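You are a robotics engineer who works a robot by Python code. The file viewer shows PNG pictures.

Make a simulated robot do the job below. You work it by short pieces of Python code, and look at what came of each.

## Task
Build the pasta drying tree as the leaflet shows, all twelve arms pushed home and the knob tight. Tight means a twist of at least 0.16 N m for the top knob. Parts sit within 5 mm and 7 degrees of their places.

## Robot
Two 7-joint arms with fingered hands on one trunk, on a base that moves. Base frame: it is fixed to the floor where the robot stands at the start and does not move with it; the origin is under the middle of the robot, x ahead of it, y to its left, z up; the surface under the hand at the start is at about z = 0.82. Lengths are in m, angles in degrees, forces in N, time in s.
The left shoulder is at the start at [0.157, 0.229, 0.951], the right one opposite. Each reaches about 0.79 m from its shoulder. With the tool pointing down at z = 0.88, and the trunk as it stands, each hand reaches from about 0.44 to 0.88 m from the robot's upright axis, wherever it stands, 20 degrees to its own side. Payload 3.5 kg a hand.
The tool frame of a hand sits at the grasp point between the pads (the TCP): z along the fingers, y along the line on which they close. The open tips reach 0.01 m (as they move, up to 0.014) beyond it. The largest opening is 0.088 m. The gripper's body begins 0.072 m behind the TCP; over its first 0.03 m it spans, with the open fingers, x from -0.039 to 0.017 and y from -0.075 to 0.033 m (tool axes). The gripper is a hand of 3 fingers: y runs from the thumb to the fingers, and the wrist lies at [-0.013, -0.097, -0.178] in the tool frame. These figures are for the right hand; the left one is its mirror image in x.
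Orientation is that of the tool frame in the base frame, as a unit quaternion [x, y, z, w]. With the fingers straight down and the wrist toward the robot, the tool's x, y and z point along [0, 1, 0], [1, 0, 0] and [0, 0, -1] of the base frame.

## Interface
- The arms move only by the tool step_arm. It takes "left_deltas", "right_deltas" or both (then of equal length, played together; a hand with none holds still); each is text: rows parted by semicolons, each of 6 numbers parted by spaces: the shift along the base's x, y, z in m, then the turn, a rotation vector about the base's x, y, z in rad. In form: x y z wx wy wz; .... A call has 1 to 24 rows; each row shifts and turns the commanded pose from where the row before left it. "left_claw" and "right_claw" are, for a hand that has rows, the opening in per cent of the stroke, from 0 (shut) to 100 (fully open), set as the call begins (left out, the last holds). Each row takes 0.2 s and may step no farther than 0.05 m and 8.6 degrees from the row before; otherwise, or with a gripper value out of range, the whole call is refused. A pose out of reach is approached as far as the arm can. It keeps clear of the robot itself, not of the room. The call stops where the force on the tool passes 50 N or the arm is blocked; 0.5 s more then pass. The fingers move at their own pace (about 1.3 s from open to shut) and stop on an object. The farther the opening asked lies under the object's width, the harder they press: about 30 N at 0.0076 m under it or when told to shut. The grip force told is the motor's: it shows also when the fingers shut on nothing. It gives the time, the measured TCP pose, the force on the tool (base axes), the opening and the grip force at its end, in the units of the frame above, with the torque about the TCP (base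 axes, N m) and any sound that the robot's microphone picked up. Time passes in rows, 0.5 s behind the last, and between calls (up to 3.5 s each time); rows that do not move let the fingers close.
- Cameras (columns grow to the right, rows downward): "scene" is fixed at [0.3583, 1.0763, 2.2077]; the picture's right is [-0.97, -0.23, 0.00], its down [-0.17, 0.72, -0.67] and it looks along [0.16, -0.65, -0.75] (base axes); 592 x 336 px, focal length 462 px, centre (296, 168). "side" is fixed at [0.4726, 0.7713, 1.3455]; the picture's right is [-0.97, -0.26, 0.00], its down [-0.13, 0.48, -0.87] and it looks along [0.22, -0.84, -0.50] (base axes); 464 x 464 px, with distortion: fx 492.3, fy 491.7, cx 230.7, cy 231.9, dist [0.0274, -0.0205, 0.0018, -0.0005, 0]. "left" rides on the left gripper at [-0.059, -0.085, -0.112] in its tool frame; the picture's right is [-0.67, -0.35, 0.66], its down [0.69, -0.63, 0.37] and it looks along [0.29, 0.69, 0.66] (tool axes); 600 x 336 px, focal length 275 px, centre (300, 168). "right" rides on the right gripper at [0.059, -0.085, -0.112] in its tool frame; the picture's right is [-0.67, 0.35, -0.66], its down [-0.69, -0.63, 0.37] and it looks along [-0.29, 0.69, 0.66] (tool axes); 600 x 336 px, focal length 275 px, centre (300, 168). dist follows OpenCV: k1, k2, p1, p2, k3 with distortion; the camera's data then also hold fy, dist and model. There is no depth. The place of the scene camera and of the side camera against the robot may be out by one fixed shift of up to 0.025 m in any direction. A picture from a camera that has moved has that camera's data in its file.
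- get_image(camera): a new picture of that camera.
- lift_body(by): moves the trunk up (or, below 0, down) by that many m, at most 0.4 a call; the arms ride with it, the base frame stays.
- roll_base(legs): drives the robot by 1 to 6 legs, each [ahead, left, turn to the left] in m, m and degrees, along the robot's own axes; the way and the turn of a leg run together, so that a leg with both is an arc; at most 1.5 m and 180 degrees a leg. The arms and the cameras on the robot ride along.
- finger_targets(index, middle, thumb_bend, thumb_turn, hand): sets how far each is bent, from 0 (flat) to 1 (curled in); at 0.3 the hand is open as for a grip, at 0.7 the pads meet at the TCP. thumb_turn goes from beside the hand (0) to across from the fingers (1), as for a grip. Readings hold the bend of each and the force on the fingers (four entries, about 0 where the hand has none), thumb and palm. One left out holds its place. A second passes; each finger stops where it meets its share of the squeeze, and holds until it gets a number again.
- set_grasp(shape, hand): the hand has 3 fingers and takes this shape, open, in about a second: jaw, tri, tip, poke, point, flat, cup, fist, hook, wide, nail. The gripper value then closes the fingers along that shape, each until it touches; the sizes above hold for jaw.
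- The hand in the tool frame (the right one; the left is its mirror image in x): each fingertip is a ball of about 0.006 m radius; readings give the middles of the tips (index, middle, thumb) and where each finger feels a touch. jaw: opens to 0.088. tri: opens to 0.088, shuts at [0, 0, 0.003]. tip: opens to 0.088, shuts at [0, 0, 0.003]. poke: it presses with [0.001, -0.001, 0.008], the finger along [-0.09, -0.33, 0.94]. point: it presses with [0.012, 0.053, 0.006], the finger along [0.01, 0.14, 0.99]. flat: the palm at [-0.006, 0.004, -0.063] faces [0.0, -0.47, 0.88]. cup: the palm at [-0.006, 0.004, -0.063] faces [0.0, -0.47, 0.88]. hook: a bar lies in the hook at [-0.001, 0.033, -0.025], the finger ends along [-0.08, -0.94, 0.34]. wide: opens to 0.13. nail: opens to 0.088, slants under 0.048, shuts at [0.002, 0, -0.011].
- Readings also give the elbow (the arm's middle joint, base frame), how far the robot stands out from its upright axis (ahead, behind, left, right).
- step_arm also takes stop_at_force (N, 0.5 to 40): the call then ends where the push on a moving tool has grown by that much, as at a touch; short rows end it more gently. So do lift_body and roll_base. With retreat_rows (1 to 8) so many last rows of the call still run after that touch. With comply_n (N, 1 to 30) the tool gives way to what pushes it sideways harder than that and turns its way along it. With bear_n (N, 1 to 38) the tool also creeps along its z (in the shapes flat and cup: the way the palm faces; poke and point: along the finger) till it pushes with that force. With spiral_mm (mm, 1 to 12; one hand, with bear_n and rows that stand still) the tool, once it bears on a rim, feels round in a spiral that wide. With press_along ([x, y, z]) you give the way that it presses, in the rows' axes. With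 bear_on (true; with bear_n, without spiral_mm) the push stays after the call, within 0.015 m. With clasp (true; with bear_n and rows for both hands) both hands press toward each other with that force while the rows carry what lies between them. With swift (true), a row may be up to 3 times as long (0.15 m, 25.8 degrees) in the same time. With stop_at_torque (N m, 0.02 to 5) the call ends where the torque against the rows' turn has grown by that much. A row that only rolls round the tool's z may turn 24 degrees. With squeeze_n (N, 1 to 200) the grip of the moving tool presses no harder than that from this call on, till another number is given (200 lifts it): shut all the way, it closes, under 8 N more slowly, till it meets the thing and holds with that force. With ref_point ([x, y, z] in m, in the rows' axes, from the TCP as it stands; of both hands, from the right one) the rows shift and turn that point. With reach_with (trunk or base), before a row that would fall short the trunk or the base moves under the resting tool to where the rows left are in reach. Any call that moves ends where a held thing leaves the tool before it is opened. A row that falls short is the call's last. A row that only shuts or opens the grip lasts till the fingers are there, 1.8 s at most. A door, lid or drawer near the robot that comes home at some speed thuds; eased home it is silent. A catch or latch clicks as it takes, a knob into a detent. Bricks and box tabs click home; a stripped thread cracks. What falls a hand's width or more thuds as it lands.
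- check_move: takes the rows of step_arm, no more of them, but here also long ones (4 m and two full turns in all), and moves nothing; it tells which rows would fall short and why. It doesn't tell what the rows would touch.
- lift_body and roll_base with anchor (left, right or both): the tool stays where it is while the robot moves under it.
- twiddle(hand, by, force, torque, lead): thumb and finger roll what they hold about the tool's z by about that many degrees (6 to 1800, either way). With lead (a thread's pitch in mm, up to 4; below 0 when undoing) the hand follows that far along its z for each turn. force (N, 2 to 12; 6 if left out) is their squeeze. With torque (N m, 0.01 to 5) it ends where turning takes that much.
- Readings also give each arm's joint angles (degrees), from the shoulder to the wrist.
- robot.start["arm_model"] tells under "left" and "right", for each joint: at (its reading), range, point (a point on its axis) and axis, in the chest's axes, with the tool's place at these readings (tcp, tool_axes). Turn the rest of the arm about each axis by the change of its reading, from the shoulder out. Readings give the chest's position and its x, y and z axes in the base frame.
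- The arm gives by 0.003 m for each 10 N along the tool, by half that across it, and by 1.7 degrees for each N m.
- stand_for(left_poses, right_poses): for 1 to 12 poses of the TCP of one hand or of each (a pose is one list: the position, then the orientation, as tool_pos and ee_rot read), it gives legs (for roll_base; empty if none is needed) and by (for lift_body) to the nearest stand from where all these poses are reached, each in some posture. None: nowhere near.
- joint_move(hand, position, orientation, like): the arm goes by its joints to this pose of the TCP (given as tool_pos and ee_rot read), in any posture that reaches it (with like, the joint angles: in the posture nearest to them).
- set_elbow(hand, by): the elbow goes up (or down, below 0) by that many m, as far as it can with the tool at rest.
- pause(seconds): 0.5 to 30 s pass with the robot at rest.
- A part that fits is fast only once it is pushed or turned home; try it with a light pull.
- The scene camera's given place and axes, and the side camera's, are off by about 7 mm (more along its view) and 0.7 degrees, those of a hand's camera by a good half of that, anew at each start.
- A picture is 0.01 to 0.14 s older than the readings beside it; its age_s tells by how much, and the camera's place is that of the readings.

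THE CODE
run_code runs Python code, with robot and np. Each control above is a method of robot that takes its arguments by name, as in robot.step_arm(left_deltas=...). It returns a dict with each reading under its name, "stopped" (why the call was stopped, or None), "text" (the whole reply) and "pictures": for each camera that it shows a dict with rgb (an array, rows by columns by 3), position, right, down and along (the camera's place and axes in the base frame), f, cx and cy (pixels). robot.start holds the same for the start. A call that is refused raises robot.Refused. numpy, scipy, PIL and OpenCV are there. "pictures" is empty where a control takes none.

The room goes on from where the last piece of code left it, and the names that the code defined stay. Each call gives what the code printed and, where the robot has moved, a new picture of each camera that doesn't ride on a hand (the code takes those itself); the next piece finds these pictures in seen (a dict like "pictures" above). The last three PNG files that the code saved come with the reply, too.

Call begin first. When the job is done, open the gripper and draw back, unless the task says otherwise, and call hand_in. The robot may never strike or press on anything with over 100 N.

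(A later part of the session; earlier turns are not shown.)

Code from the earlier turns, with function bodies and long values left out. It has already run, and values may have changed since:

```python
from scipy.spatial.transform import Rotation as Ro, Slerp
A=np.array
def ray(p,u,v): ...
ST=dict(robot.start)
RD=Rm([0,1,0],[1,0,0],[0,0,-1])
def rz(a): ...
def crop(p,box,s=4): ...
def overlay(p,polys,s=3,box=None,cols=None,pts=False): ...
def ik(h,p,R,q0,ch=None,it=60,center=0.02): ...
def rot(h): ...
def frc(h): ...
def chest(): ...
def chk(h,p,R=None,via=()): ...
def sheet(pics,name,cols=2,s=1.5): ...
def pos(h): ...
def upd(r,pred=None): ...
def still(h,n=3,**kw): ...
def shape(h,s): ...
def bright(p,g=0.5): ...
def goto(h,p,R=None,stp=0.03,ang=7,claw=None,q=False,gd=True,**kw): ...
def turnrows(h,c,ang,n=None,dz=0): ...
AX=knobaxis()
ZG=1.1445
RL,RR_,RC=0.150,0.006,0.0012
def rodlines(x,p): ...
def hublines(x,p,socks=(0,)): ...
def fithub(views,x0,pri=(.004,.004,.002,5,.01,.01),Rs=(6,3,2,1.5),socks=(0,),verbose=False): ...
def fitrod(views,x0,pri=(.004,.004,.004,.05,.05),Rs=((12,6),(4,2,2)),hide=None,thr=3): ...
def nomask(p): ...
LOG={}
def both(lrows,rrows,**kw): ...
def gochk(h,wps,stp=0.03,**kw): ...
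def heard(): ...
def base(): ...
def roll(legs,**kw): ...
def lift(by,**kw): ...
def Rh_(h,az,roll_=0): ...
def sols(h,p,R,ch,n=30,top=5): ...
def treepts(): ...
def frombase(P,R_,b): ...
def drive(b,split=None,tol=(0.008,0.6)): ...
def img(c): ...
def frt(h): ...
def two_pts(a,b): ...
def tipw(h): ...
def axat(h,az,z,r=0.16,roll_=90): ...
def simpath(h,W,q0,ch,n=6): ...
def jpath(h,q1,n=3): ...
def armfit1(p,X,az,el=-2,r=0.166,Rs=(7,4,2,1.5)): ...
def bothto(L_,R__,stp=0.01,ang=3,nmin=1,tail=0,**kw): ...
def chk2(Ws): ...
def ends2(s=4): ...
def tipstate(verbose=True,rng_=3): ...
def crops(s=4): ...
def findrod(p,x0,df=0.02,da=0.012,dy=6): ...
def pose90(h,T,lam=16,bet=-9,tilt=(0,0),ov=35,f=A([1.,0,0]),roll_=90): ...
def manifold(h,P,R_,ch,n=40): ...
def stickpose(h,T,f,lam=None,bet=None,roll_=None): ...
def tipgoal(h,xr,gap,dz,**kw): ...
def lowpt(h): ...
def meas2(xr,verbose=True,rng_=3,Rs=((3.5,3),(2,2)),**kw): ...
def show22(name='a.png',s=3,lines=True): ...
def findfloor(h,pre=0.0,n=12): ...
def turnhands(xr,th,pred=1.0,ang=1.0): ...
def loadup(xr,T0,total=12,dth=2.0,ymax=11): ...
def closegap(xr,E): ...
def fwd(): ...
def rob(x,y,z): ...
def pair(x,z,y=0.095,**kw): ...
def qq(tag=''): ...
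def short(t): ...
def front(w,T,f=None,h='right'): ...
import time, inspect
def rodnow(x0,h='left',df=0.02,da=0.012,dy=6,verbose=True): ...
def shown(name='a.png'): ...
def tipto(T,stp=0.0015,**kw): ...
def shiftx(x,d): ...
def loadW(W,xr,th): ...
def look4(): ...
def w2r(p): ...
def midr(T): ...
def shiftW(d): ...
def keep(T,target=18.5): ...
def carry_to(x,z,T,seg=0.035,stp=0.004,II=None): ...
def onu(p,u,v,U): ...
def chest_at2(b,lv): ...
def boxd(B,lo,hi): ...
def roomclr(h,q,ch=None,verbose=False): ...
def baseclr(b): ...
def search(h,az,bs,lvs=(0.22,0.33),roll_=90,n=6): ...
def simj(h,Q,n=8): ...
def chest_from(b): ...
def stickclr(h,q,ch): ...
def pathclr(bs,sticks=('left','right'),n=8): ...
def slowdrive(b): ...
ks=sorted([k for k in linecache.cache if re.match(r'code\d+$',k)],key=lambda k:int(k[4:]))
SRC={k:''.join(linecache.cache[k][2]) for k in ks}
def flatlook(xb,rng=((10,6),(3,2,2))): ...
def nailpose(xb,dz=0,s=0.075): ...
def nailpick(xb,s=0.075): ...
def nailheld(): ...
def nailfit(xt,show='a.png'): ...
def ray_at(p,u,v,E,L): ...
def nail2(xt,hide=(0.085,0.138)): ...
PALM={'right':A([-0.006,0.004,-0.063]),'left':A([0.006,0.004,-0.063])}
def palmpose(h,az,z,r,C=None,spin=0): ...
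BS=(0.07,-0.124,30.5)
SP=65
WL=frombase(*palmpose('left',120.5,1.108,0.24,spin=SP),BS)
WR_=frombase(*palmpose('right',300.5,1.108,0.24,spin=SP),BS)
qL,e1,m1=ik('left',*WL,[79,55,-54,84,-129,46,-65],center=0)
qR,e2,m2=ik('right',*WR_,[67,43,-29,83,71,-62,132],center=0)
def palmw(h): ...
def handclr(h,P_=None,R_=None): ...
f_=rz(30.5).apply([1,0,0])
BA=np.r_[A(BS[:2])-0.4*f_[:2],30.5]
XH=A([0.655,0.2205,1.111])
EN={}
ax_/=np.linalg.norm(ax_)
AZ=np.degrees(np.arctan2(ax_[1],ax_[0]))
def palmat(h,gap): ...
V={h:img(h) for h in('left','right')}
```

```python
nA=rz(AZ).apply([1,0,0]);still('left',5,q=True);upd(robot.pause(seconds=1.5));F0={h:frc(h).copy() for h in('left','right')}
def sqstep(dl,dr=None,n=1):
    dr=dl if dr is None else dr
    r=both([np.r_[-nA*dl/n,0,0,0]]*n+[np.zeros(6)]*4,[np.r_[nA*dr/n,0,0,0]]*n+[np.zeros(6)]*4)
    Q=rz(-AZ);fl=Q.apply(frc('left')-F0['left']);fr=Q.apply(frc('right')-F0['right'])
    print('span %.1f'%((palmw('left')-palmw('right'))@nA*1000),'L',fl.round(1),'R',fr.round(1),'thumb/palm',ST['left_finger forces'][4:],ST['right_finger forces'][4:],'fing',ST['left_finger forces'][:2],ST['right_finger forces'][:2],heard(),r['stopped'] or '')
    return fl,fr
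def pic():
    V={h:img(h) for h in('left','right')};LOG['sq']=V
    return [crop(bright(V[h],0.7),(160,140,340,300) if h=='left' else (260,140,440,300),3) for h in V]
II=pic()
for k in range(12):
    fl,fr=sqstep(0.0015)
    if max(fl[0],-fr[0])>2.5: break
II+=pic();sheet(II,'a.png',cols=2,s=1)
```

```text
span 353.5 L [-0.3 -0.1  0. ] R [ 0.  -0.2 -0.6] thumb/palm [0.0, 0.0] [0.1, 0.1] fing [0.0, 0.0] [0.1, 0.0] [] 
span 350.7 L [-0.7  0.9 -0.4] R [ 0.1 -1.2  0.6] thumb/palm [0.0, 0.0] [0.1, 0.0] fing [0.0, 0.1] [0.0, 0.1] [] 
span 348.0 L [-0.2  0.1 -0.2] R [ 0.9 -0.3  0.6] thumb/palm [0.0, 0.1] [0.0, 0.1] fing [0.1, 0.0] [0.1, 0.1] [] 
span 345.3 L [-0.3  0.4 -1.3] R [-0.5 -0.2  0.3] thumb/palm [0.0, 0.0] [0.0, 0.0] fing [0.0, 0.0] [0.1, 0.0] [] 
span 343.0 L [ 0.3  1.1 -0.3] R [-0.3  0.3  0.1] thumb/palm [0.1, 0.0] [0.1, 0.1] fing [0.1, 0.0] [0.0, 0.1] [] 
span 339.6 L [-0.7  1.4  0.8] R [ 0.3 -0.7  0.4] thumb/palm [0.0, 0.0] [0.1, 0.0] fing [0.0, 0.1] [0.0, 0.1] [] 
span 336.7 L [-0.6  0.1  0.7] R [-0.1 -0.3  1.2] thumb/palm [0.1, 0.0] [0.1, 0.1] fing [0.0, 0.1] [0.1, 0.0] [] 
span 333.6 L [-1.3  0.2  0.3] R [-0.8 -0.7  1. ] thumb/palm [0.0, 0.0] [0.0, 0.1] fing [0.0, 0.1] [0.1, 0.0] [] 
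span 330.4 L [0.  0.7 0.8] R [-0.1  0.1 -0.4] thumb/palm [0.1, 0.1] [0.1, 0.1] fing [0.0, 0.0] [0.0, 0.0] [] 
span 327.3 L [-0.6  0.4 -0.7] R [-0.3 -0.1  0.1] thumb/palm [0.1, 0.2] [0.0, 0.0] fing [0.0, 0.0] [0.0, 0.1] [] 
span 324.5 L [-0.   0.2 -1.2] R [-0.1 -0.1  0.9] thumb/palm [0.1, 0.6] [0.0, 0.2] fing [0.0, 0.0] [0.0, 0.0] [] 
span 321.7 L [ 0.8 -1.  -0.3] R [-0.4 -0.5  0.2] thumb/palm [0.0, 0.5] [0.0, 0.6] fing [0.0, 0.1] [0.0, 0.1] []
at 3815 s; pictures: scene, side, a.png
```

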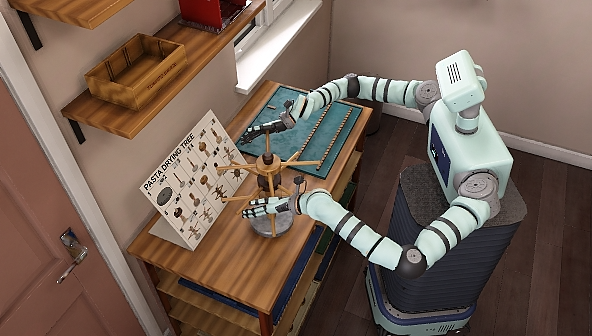

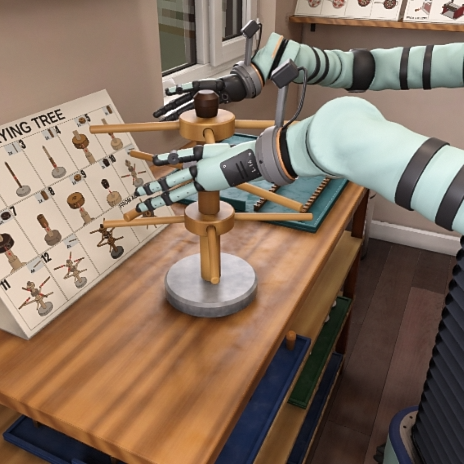

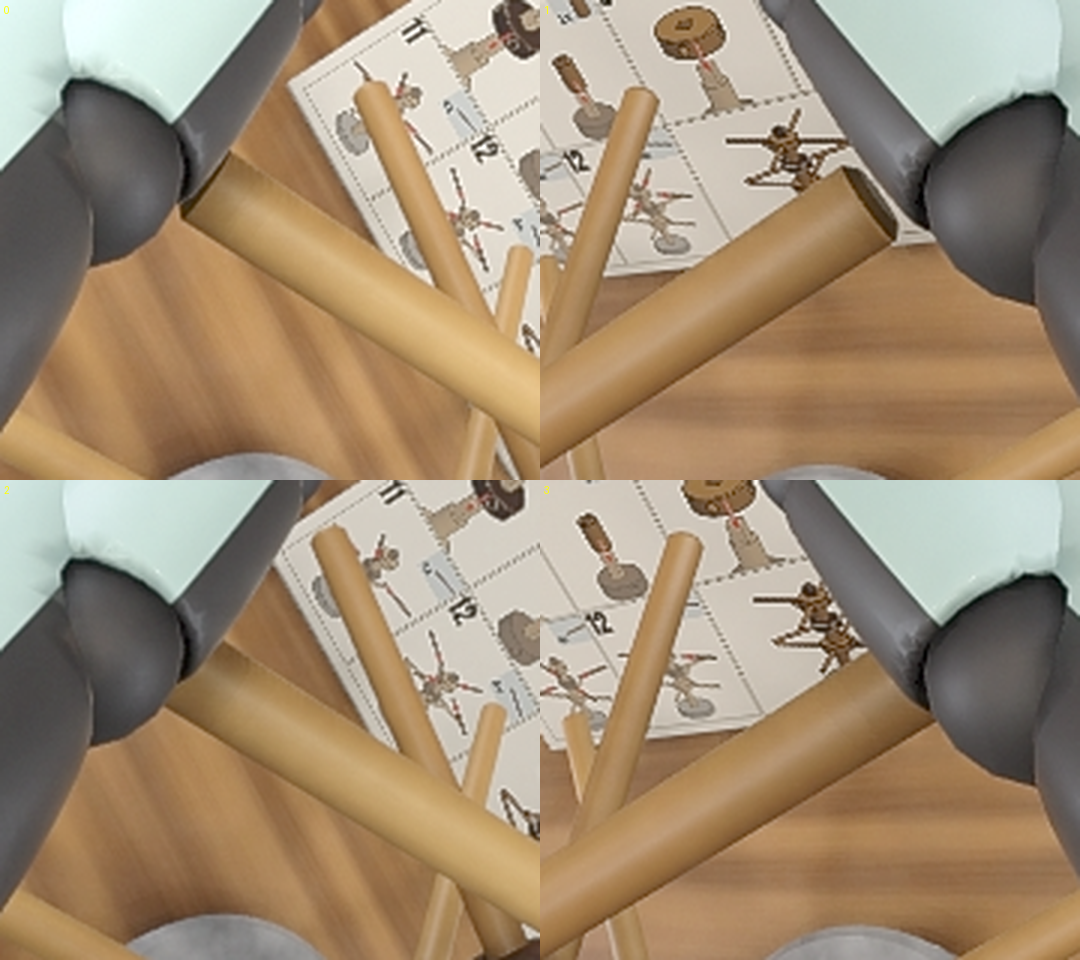

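```python
II=[]
for k in range(9):
    fl,fr=sqstep(0.001)
    if max(fl[0],-fr[0])>14 or max(np.hypot(*fl[1:]),np.hypot(*fr[1:]))>4: break
II+=pic();sheet(II,'a.png',cols=2,s=1)
```

```text
span 319.8 L [ 1.4  0.1 -0.5] R [-0.6 -0.2  0.1] thumb/palm [0.0, 1.6] [0.0, 1.5] fing [0.0, 0.0] [0.0, 0.0] [] 
span 318.3 L [ 2.2  0.2 -0.3] R [-1.1 -1.1  1.2] thumb/palm [0.1, 2.4] [0.0, 2.3] fing [0.0, 0.0] [0.0, 0.0] [] 
span 316.9 L [ 3.4 -0.  -0.3] R [-3.5 -0.6 -0.4] thumb/palm [0.0, 4.5] [0.0, 4.2] fing [0.0, 0.0] [0.0, 0.0] [] 
span 315.9 L [ 4.8  0.2 -0.3] R [-5.4 -0.1 -0.2] thumb/palm [0.0, 6.1] [0.0, 5.8] fing [0.0, 0.1] [0.0, 0.0] [] 
span 314.7 L [ 6.8 -0.5 -0.6] R [-8.1 -0.7 -0.1] thumb/palm [0.1, 7.5] [0.0, 7.7] fing [0.0, 0.0] [0.1, 0.0] [] 
span 313.5 L [ 8.   0.2 -0.8] R [-9.4 -0.2 -0.4] thumb/palm [0.1, 9.4] [0.0, 9.3] fing [0.0, 0.1] [0.0, 0.1] [] 
span 312.6 L [ 8.4  0.2 -0.7] R [-8.5  0.3 -0.4] thumb/palm [0.1, 10.0] [0.0, 10.0] fing [0.0, 0.0] [0.0, 0.0] [] 
span 312.1 L [12.2  0.6 -0.2] R [-13.1  -0.   -0.2] thumb/palm [0.1, 12.6] [0.0, 12.6] fing [0.0, 0.0] [0.1, 0.0] [] 
span 311.3 L [12.4  0.3 -0.8] R [-12.9  -0.7   0.5] thumb/palm [0.0, 13.3] [0.0, 13.9] fing [0.0, 0.0] [0.0, 0.1] []
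at 3825 s; pictures: scene, side, a.png
```

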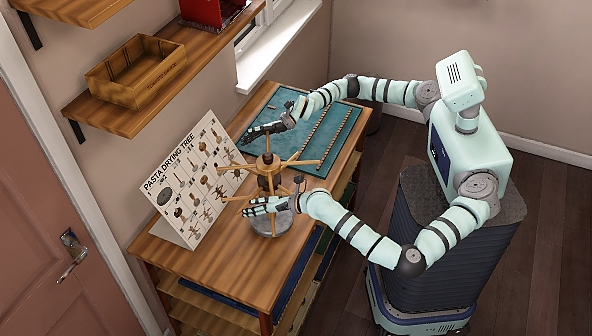

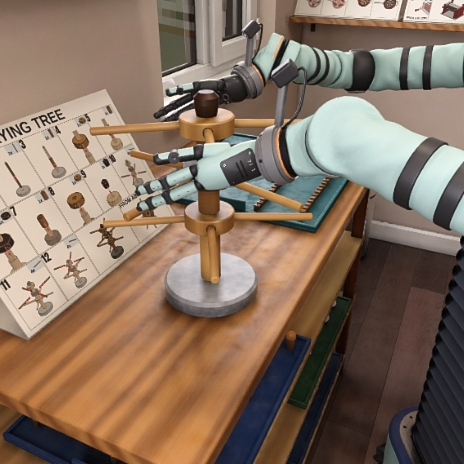

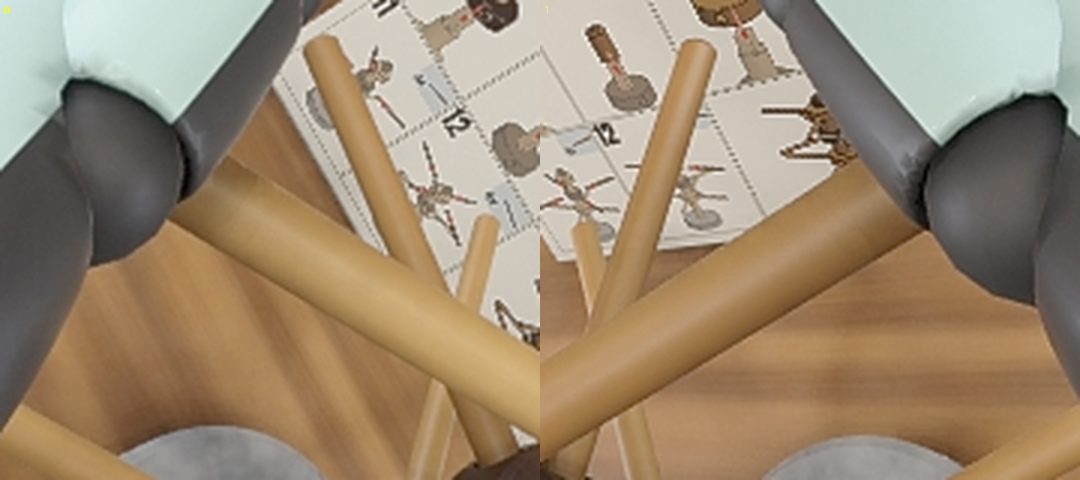

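```python
for k in range(7): fl,fr=sqstep(-0.0017)
bothto(palmat('left',0.03),palmat('right',0.03),stp=0.004,tail=2)
V={h:img(h) for h in('left','right')}
def endfit(p,E,dI):
    x=fitrod([nomask(p)],two_pts(E,E+dI*RL),pri=(.004,.004,.0004,.01,.01),Rs=((5,3),(2,2)),hide=(0.06,0.2));return x
II=[];E2={}
for h,s in(('left',-1),('right',1)):
    x=endfit(V[h],EN[h],nA*s+[0,0,0.04]);E2[h]=x[:3];print(h,x[:3].round(4),EN[h].round(4));II.append(overlay(bright(V[h],0.8),rodlines(x,V[h]),3,box=(150,130,450,336),cols=['red']))
print('end to end %.1f'%((E2['left']-E2['right'])@nA*1000));sheet(II,'a.png',s=1)
```

```text
span 314.1 L [10.7  0.9 -1.4] R [-10.6  -0.7  -0.1] thumb/palm [0.1, 10.7] [0.1, 11.4] fing [0.1, 0.0] [0.0, 0.0] [] 
span 316.1 L [ 6.2  1.4 -0.8] R [-6.1 -0.6 -0.4] thumb/palm [0.0, 6.6] [0.1, 7.4] fing [0.0, 0.0] [0.0, 0.0] [] 
span 317.9 L [ 2.9 -0.3  0.3] R [-3.6 -0.2  0.6] thumb/palm [0.0, 3.8] [0.0, 4.1] fing [0.1, 0.0] [0.0, 0.1] [] 
span 320.2 L [-0.3  0.1  0.1] R [-1.6 -0.7  0.3] thumb/palm [0.1, 1.1] [0.0, 1.1] fing [0.1, 0.0] [0.0, 0.0] [] 
span 322.3 L [-1.  -0.4 -0.6] R [ 0.1 -0.7  0.9] thumb/palm [0.1, 0.0] [0.0, 0.1] fing [0.0, 0.0] [0.1, 0.0] [] 
span 325.0 L [-0.2  0.7 -0.4] R [-0.4 -0.4 -0.9] thumb/palm [0.1, 0.1] [0.0, 0.0] fing [0.0, 0.0] [0.0, 0.0] [] 
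span 327.9 L [-1.2  0.9 -0.3] R [ 0.4 -0.7  0.9] thumb/palm [0.1, 0.1] [0.0, 0.1] fing [0.0, 0.0] [0.1, 0.0] [] 
left [0.5685 0.3616 1.1056] [0.5709 0.3636 1.1061]
right [0.7331 0.0736 1.1047] [0.7358 0.0756 1.1047]
end to end 331.6
at 3835 s; pictures: scene, side, a.png
```

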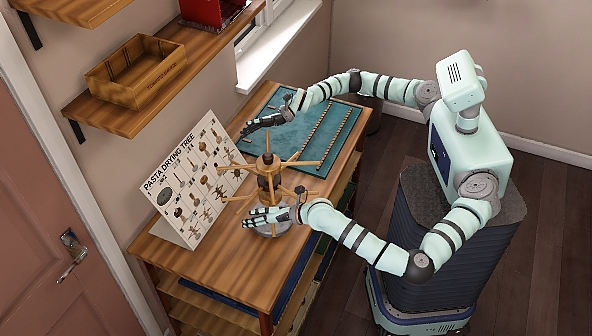

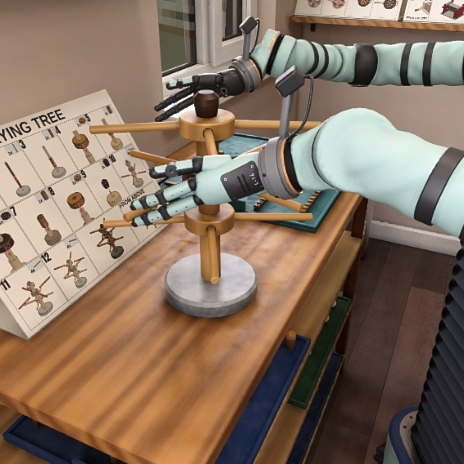

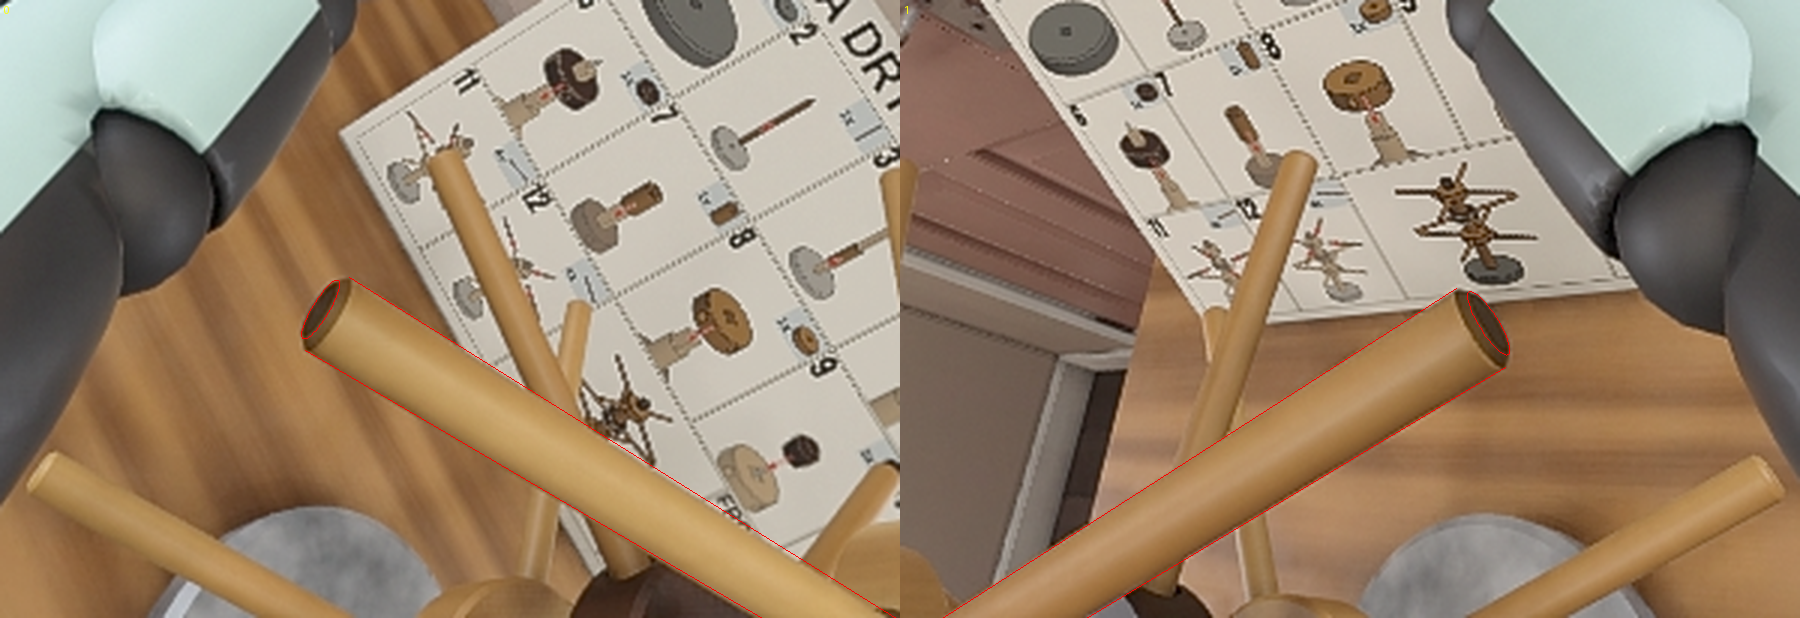

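```python
EN.update(E2)
bothto(palmat('left',0.0),palmat('right',0.0),stp=0.004,tail=2)
fl,fr=sqstep(0.004,n=3);HS=[]
for k in range(14):
    fl,fr=sqstep(0.0015);HS+=heard()
    if max(ST['left_finger forces'][5],ST['right_finger forces'][5])>23 or max(np.hypot(*fl[1:]),np.hypot(*fr[1:]))>5 or ST['stopped']: break
II=pic()
for j in range(k+2):
    fl,fr=sqstep(-0.0018);HS+=heard()
    if ST['left_finger forces'][5]<0.3 and ST['right_finger forces'][5]<0.3: break
bothto(palmat('left',0.03),palmat('right',0.03),stp=0.004,tail=2)
V={h:img(h) for h in('left','right')}
for h,s in(('left',-1),('right',1)):
    x=endfit(V[h],EN[h],nA*s+[0,0,0.04]);E2[h]=x[:3];print(h,x[:3].round(4),EN[h].round(4));II.append(overlay(bright(V[h],0.8),rodlines(x,V[h]),3,box=(150,130,450,336),cols=['red']))
print('end to end %.1f'%((E2['left']-E2['right'])@nA*1000),HS);sheet(II,'a.png',s=1)
```

```text
span 323.1 L [-0.   1.2 -0.7] R [-0.1 -0.4  0.7] thumb/palm [0.0, 0.5] [0.1, 0.7] fing [0.0, 0.0] [0.1, 0.0] [] 
span 320.9 L [ 0.7  0.5 -0.5] R [-0.6 -0.1 -0.4] thumb/palm [0.0, 1.2] [0.1, 1.1] fing [0.0, 0.0] [0.1, 0.0] [] 
span 318.7 L [ 1.9  0.2 -0.8] R [-2.6 -0.2  0.4] thumb/palm [0.0, 3.3] [0.0, 3.1] fing [0.1, 0.0] [0.0, 0.1] [] 
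span 317.0 L [ 4.8  0.9 -0.8] R [-4.7 -0.3 -0.4] thumb/palm [0.1, 5.5] [0.1, 5.6] fing [0.0, 0.0] [0.1, 0.0] [] 
span 315.3 L [ 7.8 -0.1  0. ] R [-7.8  0.3 -0.6] thumb/palm [0.1, 8.5] [0.1, 8.4] fing [0.1, 0.0] [0.0, 0.1] [] 
span 313.7 L [ 8.  -0.5 -1.6] R [-9.6 -1.2 -0.9] thumb/palm [0.0, 9.9] [0.0, 9.6] fing [0.0, 0.0] [0.0, 0.1] [] 
span 312.5 L [13.2  0.6 -1.1] R [-14.4  -0.5  -0.6] thumb/palm [0.1, 13.7] [0.0, 13.5] fing [0.0, 0.1] [0.0, 0.0] [] 
span 311.0 L [14.9  0.2 -0.7] R [-14.9   0.1  -0.9] thumb/palm [0.0, 16.2] [0.0, 15.4] fing [0.1, 0.0] [0.0, 0.1] [] 
span 309.9 L [16.7  0.  -2.4] R [-19.   -0.9  -1. ] thumb/palm [0.0, 19.1] [0.1, 18.3] fing [0.0, 0.0] [0.1, 0.0] [] 
span 309.2 L [21.7  0.1 -0.9] R [-21.5  -1.2  -1. ] thumb/palm [0.0, 23.2] [0.0, 22.7] fing [0.1, 0.0] [0.1, 0.0] [] 
span 313.0 L [18.7  0.4 -0.9] R [-18.3  -0.6  -0.2] thumb/palm [0.0, 19.2] [0.0, 18.5] fing [0.0, 0.1] [0.0, 0.0] [] 
span 315.4 L [13.1  0.4 -1.1] R [-12.6  -0.3  -0.8] thumb/palm [0.0, 14.9] [0.0, 14.1] fing [0.0, 0.0] [0.1, 0.0] [] 
span 317.6 L [10.  -0.6 -1.2] R [-10.9  -0.4  -1.5] thumb/palm [0.0, 12.1] [0.1, 11.3] fing [0.0, 0.1] [0.1, 0.1] [] 
span 319.5 L [ 7.  -0.3 -0.7] R [-7.7 -0.7 -0.8] thumb/palm [0.0, 8.7] [0.1, 7.9] fing [0.1, 0.0] [0.1, 0.0] [] 
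span 321.4 L [ 3.2  0.1 -0.1] R [-3.6  0.4 -1.2] thumb/palm [0.1, 4.6] [0.1, 4.2] fing [0.0, 0.0] [0.1, 0.1] [] 
span 320.0 L [ 0.6  1.1 -0.3] R [-1.4 -0.5  0.2] thumb/palm [0.1, 1.8] [0.0, 1.7] fing [0.1, 0.0] [0.1, 0.0] [] 
span 322.8 L [ 0.3 -0.1 -0.5] R [ 0.3 -0.3  0.4] thumb/palm [0.1, 0.2] [0.0, 0.1] fing [0.0, 0.0] [0.0, 0.1] [] 
left [0.5663 0.3615 1.105 ] [0.5685 0.3616 1.1056]
right [0.7324 0.0745 1.1045] [0.7331 0.0736 1.1047]
end to end 331.6 []
at 3859 s; pictures: scene, side, a.png
```

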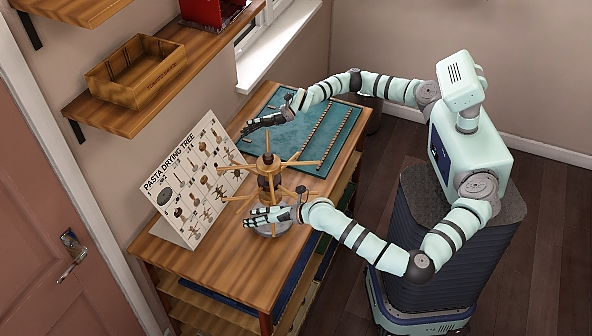

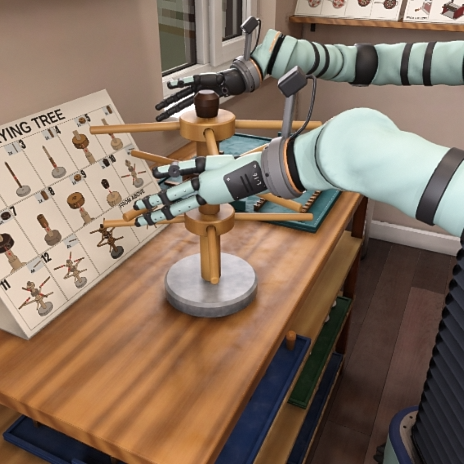

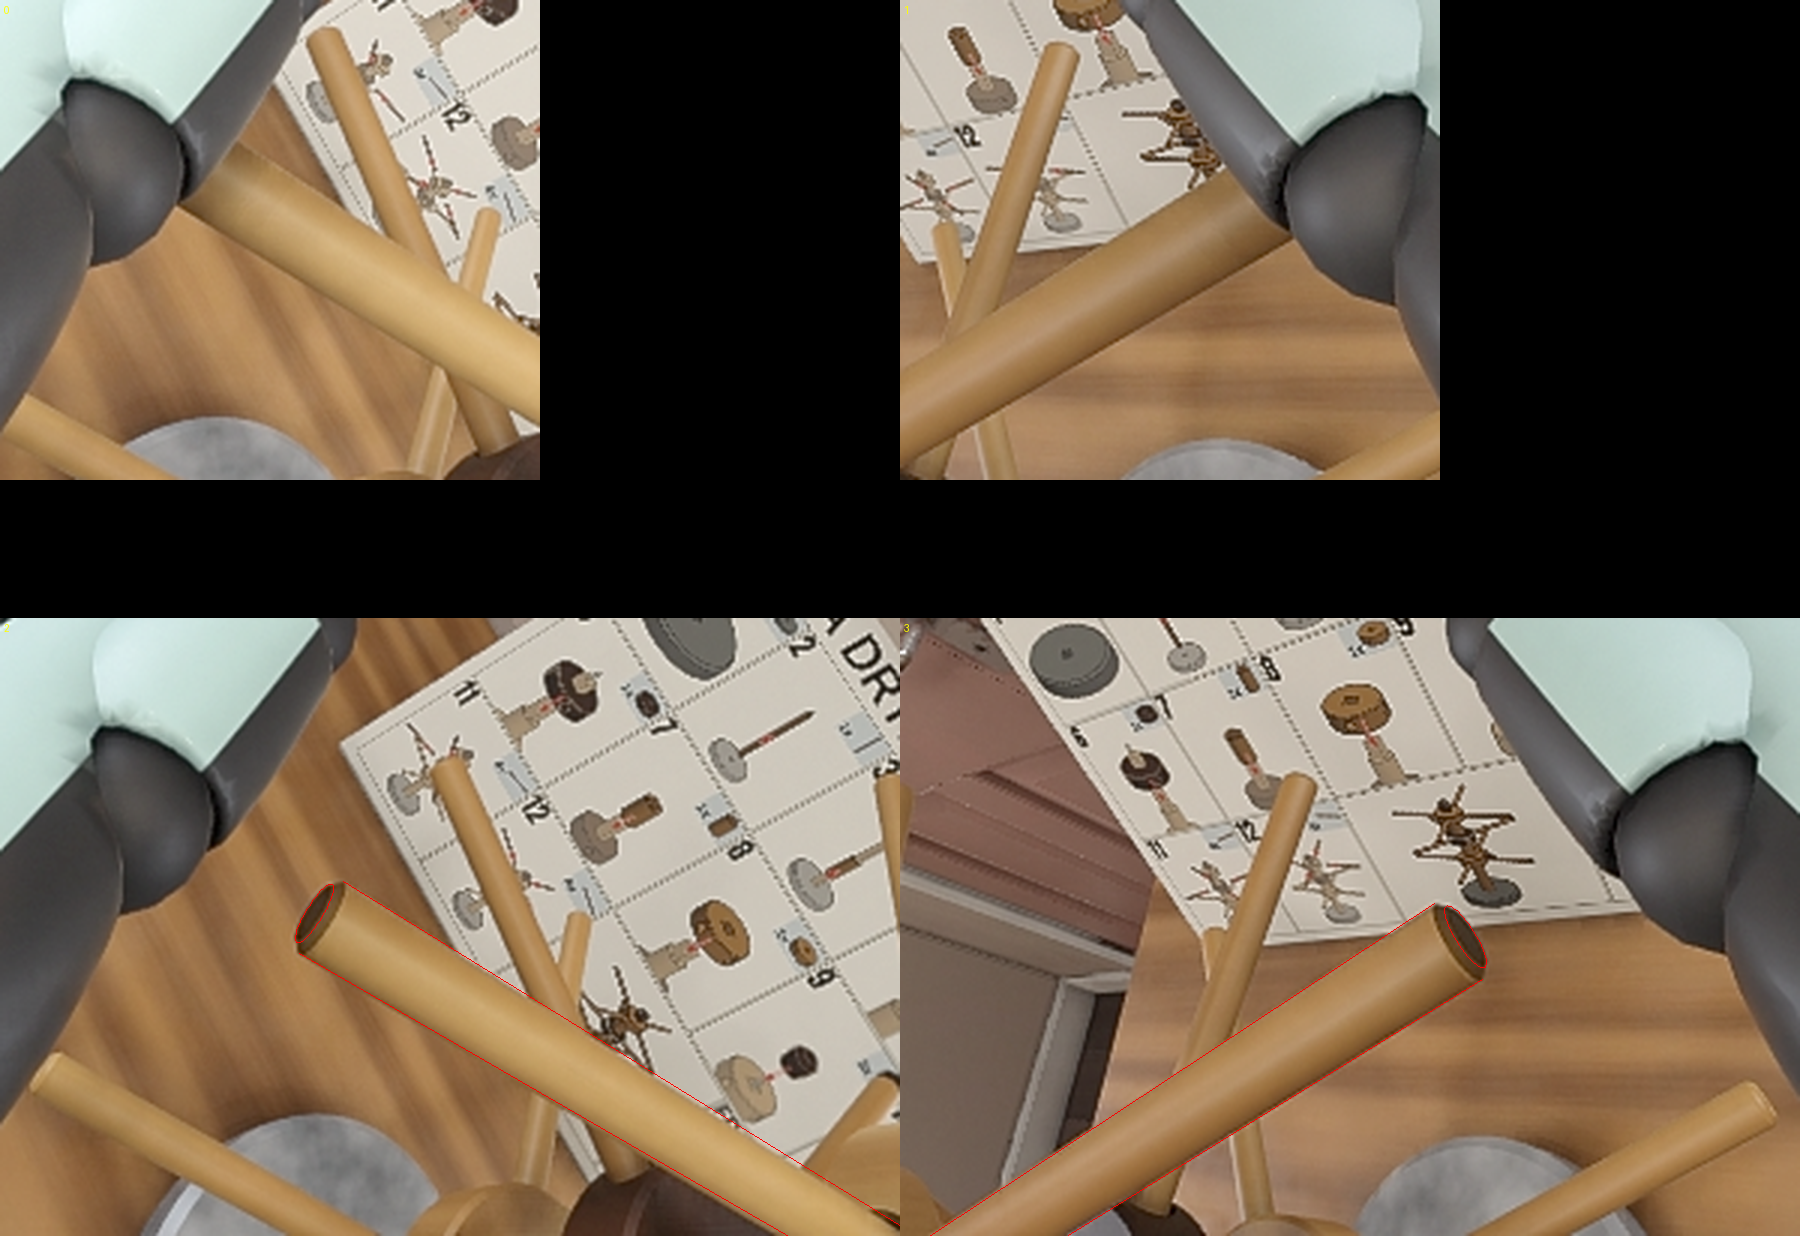

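```python
bothto(palmat('left',0.075),palmat('right',0.075),stp=0.008,tail=1)
for k in ks:
    if 95<int(k[4:])<112 and ('stop_at_torque' in SRC[k] or 'tmean' in SRC[k] or 'stroke(' in SRC[k]): print('###',k);print(SRC[k][-1100:])
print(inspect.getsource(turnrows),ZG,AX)
```

```text
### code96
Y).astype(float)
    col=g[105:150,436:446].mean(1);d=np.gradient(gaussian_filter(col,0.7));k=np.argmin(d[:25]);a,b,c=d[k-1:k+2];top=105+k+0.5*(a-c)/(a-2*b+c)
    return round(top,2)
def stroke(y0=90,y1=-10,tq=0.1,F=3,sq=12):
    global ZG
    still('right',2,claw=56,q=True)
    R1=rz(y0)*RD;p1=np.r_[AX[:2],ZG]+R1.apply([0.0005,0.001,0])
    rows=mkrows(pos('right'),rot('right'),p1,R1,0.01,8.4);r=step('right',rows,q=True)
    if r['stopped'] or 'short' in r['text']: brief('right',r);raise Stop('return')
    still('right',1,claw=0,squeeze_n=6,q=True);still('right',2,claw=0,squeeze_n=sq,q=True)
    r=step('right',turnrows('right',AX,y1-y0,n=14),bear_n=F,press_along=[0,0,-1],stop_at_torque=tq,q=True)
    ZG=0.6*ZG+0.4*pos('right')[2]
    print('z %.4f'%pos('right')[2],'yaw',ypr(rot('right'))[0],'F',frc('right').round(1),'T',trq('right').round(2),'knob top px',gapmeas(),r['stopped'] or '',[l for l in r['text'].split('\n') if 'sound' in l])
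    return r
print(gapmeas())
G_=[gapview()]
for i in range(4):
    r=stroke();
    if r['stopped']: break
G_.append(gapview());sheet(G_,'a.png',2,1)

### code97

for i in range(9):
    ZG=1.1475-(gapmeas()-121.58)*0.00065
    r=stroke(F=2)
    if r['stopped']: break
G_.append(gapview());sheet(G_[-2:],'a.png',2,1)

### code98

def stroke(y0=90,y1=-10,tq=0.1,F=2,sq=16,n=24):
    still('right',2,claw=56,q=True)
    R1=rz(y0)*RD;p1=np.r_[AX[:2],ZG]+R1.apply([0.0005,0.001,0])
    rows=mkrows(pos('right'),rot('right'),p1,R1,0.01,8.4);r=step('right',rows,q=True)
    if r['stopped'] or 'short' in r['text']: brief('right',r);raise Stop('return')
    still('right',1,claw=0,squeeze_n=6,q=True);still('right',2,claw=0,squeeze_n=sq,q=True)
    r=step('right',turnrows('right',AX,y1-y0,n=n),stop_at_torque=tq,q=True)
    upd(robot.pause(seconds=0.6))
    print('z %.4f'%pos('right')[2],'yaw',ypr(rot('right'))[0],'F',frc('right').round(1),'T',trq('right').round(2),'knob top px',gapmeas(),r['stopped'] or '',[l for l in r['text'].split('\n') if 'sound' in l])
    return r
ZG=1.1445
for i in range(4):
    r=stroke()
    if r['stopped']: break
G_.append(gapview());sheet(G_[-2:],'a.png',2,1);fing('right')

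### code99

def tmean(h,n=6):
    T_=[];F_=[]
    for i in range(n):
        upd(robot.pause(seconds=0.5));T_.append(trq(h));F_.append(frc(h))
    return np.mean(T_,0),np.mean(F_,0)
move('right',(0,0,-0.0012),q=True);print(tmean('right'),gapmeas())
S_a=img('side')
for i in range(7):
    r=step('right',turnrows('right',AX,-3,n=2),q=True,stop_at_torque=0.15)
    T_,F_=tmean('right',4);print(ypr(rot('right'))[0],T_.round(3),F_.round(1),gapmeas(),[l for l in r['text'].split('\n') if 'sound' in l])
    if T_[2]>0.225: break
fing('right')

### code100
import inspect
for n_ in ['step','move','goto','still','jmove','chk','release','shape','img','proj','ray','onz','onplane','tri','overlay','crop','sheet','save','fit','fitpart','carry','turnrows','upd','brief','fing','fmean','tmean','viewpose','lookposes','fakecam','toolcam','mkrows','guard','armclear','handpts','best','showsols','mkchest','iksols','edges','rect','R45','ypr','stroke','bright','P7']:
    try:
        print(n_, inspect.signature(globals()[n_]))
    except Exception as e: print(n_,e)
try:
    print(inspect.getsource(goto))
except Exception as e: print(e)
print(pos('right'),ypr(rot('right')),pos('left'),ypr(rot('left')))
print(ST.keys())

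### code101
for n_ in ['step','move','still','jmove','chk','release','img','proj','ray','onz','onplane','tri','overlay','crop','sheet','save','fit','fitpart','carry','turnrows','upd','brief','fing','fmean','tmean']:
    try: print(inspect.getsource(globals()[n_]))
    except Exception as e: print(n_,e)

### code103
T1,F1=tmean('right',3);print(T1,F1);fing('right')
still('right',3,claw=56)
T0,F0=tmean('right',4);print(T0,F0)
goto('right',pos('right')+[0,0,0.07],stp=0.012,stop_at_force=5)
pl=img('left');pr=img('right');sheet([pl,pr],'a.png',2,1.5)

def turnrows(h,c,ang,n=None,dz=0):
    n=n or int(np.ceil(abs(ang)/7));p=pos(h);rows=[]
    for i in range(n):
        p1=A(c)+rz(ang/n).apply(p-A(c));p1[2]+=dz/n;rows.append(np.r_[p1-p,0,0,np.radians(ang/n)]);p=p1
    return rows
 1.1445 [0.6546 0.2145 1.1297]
at 3860 s; pictures: scene, side
```

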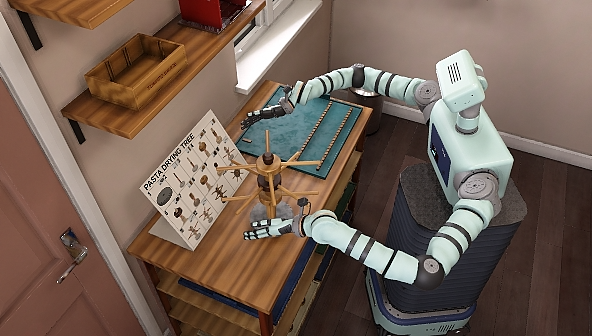

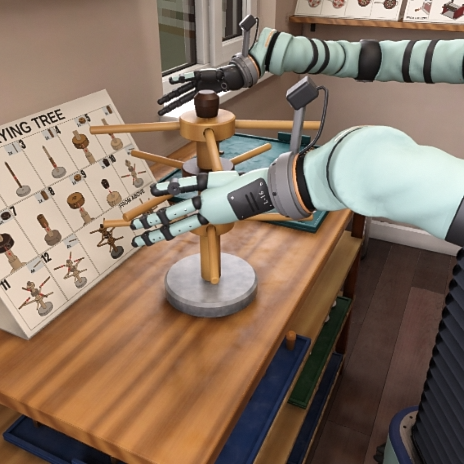

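```python
CK=A([0.654,0.2198,0])
for b,lv in((tuple(base()),0.226),(tuple(base()),0.32),((0.12,0.2,0),0.226),((0.12,0.2,0),0.32)):
    ch=chest_at2(b,lv);print(np.round(b,2),lv)
    for yaw in(b[2]+50,b[2]+10):
        S=sols('right',np.r_[CK[:2],1.1433],rz(yaw)*RD,ch,n=24,top=2)
        if S: print('     ',roomclr('right',S[0],ch))
qq()
```

```text
[ 0.07 -0.13 30.2 ] 0.226
   36 [114.  21. -71.  38. 103. -86.  58.] [ 0.48 -0.11  1.25]
   35 [106.  16. -42.  37.  80. -98.  58.] [ 0.48 -0.1   1.21]
      {'tree': -0.009, 'table': 0.322, 'wall': 0.376, 'shelf': 0.222, 'bracket': 0.345, 'leaf': 0.324, 'door': 0.523, 'frame': 0.483}
[ 0.07 -0.13 30.2 ] 0.32
   28 [104.  14. -85.  30. 107. -69.  50.] [ 0.45 -0.1   1.31]
   28 [ 93.   7. -32.  30.  61. -85.  48.] [ 0.44 -0.09  1.26]
      {'tree': -0.009, 'table': 0.335, 'wall': 0.376, 'shelf': 0.222, 'bracket': 0.345, 'leaf': 0.324, 'door': 0.523, 'frame': 0.483}
[0.12 0.2  0.  ] 0.226
   54 [ 98.  38. -49.  86. 110. -96.  48.] [ 0.49 -0.1   1.2 ]
   48 [  89.   27.  -30.   86.  105. -116.   53.] [ 0.5  -0.06  1.14]
      {'tree': -0.009, 'table': 0.288, 'wall': 0.378, 'shelf': 0.216, 'bracket': 0.345, 'leaf': 0.326, 'door': 0.523, 'frame': 0.483}
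   34 [ 121.   41.  -81.   91. -124.   90. -138.] [ 0.46 -0.08  1.3 ]
   28 [ 142.   39. -111.   90.  -95.   64. -129.] [ 0.41 -0.05  1.38]
      {'tree': -0.009, 'table': 0.335, 'wall': 0.371, 'shelf': 0.235, 'bracket': 0.348, 'leaf': 0.32, 'door': 0.528, 'frame': 0.486}
[0.12 0.2  0.  ] 0.32
   59 [ 90.  38. -65.  85. 102. -73.  38.] [ 0.46 -0.11  1.28]
   43 [ 115.   41. -103.   86.  121.  -43.   26.] [ 0.44 -0.09  1.39]
      {'tree': -0.009, 'table': 0.335, 'wall': 0.378, 'shelf': 0.216, 'bracket': 0.345, 'leaf': 0.326, 'door': 0.523, 'frame': 0.483}
   53 [  87.   30.  -58.   90.   88. -105.   97.] [ 0.47 -0.07  1.26]
   39 [ 111.   36.  -92.   90. -125.   74. -126.] [ 0.45 -0.07  1.37]
      {'tree': -0.009, 'table': 0.335, 'wall': 0.371, 'shelf': 0.235, 'bracket': 0.348, 'leaf': 0.32, 'door': 0.528, 'frame': 0.486}
 [  74   64  -52   86 -120   36  -71] [ 70  61 -46  87  74 -41 131] elbows [0.3  0.45 1.13] trunk [-0.214, 0.24]
at 3860 s; pictures: none, as the robot has not moved
```

```python
W=[(pos('right')+rz(300).apply([0.02,0,0])+[0,0,0.12],rot('right')),(np.r_[CK[:2],1.235]+rz(290).apply([0.14,0,0]),rz(60)*RD*Ro.from_euler('x',20,degrees=True)),(np.r_[CK[:2],1.215],rz(95)*RD)]
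for i in range(len(W)): print(i,short(chk('right',*W[i],via=W[:i])))
Wk=[(np.r_[CK[:2],1.1433],rz(y_)*RD) for y_ in(95,80,65,55,45)]
for i in range(len(Wk)): print(i,short(chk('right',*Wk[i],via=W+Wk[:i])))
q=simpath('right',[(pos('right'),rot('right'))]+W+Wk[:3],ST['right_joint angles'],None,n=3)
```

```text
0 ok
1 13r
2 13r
0 13r
1 13r
2 13r
3 13r
4 13r
   [0.775 0.054 1.219] e 0.0000 m 47 [ 83.  64. -44.  80.  93. -54. 125.] elbow [ 0.55 -0.35  1.17] clr (np.float64(0.127), np.float64(0.252))
   [0.702 0.088 1.235] e 0.0476 m 23 [ 115.   25.   -8.   25.   81. -137.   37.] elbow [ 0.49 -0.14  1.27] clr (np.float64(0.139), np.float64(0.318))
   [0.654 0.22  1.215] e 0.0484 m 24 [ 111.   10.   24.   26.   60. -117.   -1.] elbow [ 0.47 -0.09  1.23] clr (np.float64(0.048), np.float64(0.307))
   [0.654 0.22  1.143] e 0.0252 m 24 [ 106.    6.   28.   26.   53. -112.   -8.] elbow [ 0.47 -0.08  1.2 ] clr (np.float64(-0.018), np.float64(0.286))
   [0.654 0.22  1.143] e 0.0033 m 10 [113.   8.  22.  12.  46. -97.  -3.] elbow [ 0.46 -0.08  1.24] clr (np.float64(-0.01), np.float64(0.312))
   [0.654 0.22  1.143] e 0.0001 m 27 [ 105.    4.   14.   31.   47. -105.   20.] elbow [ 0.46 -0.07  1.19] clr (np.float64(-0.009), np.float64(0.281))
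at 3860 s; pictures: scene, side
```

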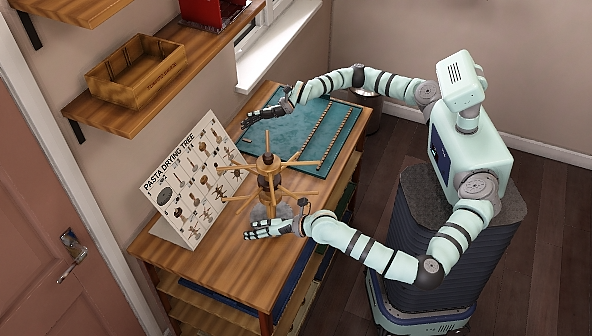

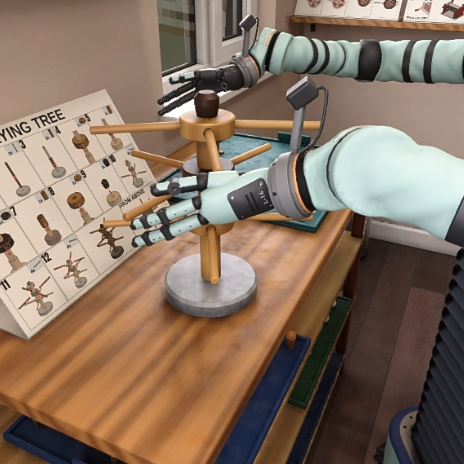

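```python
c=base();BA2=np.r_[c[:2]-0.42*rz(c[2]).apply([1,0,0])[:2],c[2]];pathclr([tuple(BA2),(BA2[0],BA2[1],0)],sticks=())
roll([[-0.42,0,0]]);drive((-0.3,-0.25,0),tol=(0.03,1))
shape('left','tri');shape('right','tri');still('right',2,claw=60,q=True)
lift(0.32+ST['trunk travel left (down, up)'][0]);qq()
BK=(0.12,0.2,0)
WK=frombase(np.r_[CK[:2],1.225],rz(45)*RD,BK);qK,e1,m1=ik('right',*WK,[90,38,-65,85,102,-73,38],center=0);print(qK.round(),e1,m1)
WP=(rob(0.33,0.42,1.10),Rh_('left',160,90));S=sols('left',*WP,chest(),n=24,top=4)
simj('right',[qK],4)
```

```text
(np.float64(-0.29225607510076357), np.float64(-0.3405828606600698), np.float64(30.2)) {'l_tree': 0.037, 'r_tree': 0.041, 'base': 0.097}
(np.float64(-0.29225607510076357), np.float64(-0.3405828606600698), 0) {}
base [-0.299 -0.342 30.3  ]  []
base [-0.301 -0.251  0.3  ]  []
trunk [-0.32, 0.135] [-0.311 -0.251  1.245]  []
 [  71   57  -54   75 -112   35  -81] [ 62  47 -32  76  76 -49 117] elbows [0.29 0.42 1.24] trunk [-0.32, 0.135]
[ 99.  39. -64.  81. 110. -81.  45.] 0.0001459295748344358 53.602409916080646
   9 [ -56.   68.   45.  135. -101.   39.  -22.] [-0.43  0.26  1.22]
   9 [147.  66. 136. 135. -65. -69.  23.] [-0.14  0.17  1.48]
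   8 [ -34.   49.   43.  136. -118.   72.  -35.] [-0.41  0.22  1.1 ]
   7 [ 113.   34.  133.  137.  -23. -131.   61.] [0.02 0.06 1.37]
[ 71  45 -40  77  85 -57  99] tcp [ 0.66 -0.09  1.22] tip [0.69 0.01 1.16] wrist [ 0.54 -0.22  1.31] elbow [ 0.31 -0.37  1.21]
[ 80  43 -48  79  93 -65  81] tcp [ 0.62 -0.03  1.22] tip [0.62 0.05 1.13] wrist [ 0.52 -0.16  1.34] elbow [ 0.32 -0.35  1.25]
[ 90  41 -56  80 102 -73  63] tcp [0.57 0.   1.22] tip [0.57 0.05 1.11] wrist [ 0.5  -0.11  1.38] elbow [ 0.33 -0.32  1.29]
[ 99  39 -64  81 110 -81  45] tcp [0.53 0.02 1.22] tip [0.53 0.02 1.11] wrist [ 0.47 -0.06  1.4 ] elbow [ 0.33 -0.3   1.33]
at 3871 s; pictures: scene, side
```

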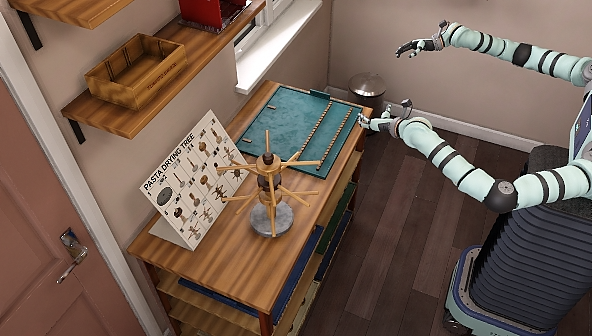

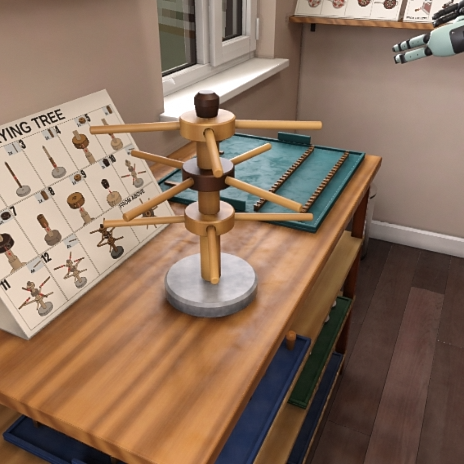

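```python
WP=frombase(*axat('left',100,1.16,0.27),BK);print(short(chk('left',*WP)));gochk('left',[WP])
jpath('right',qK,n=2);goto('right',*WK,q=True);qq()
PK_=[(-0.3,0.22,0),BK];pathclr(PK_,sticks=())
print(ST['stands out'])
```

```text
ok
right t=3876 pos [ 0.3163 -0.2805  1.2225] ypr [ 1.7 -1.2 42.1] F [ 0.2 -1.   0.5] T [-0.    0.01 -0.01] open 0.0528 grip 0.0 q [79, 43, -47, 80, 92, -66, 82] | stops so far: 1
right t=3878 pos [ 0.2324 -0.2279  1.2242] ypr [45.4  0.1 -0.2] F [ 0.1 -0.1  0.3] T [ 0.02  0.   -0.02] open 0.0528 grip 0.0 q [98, 38, -62, 82, 109, -82, 45] | stops so far: 1
 [ 50  85 -44  90 -62  82 -96] [ 98  39 -62  82 110 -83  46] elbows [0.16 0.52 1.26] trunk [-0.32, 0.135]
(-0.3, 0.22, 0) {}
(0.12, 0.2, 0) {'r_tree': 0.073, 'base': 0.11}
[0.586, 0.263, 0.578, 0.366]
at 3878 s; pictures: scene, side
```

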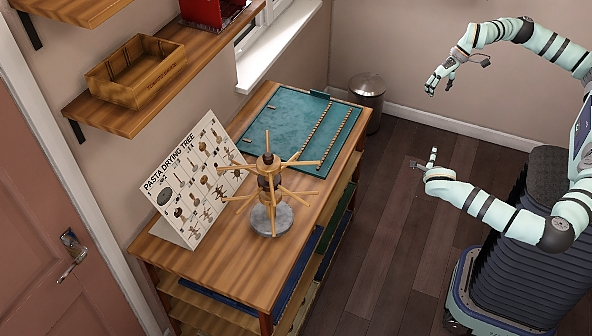

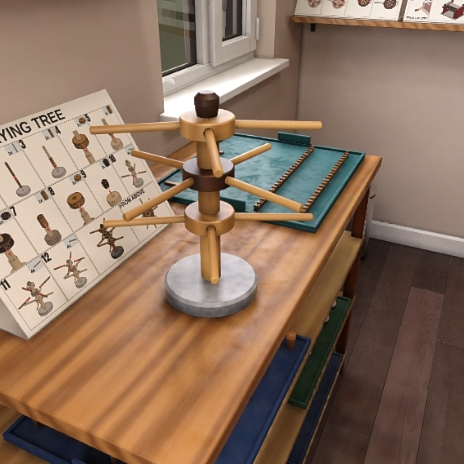

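```python
drive(PK_[0],tol=(0.02,0.8));drive((0.0,0.205,0),tol=(0.015,0.8));drive(BK,tol=(0.01,0.8))
goto('right',np.r_[CK[:2],1.195],rz(45)*RD,stp=0.01,stop_at_force=3,q=True)
pr=img('right');pl=img('left')
XK=fithub([pr],A([CK[0],CK[1],1.111,210,0,0]),pri=(.004,.004,.0006,1e-3,.003,.003),Rs=(7,4,2,1.5),socks=());print(XK)
XK2=fithub([pl],A([CK[0],CK[1],1.111,120,0,0]),pri=(.004,.004,.0006,1e-3,.003,.003),Rs=(7,4,2,1.5),socks=());print(XK2)
sheet([overlay(bright(pr,0.8),hublines(XK,pr),2,cols=['red']),overlay(bright(pl,0.8),hublines(XK2,pl),2,cols=['red'])],'a.png',cols=1,s=1)
```

```text
base [-0.301  0.217  0.1  ]  []
base [-0.005  0.205 -0.3  ]  []
base [0.119 0.202 0.2  ]  []
[  0.6546   0.2197   1.1168 210.       0.0131  -0.1154]
[  0.6558   0.2179   1.1093 120.       0.0004   0.0019]
at 3888 s; pictures: scene, side, a.png
```

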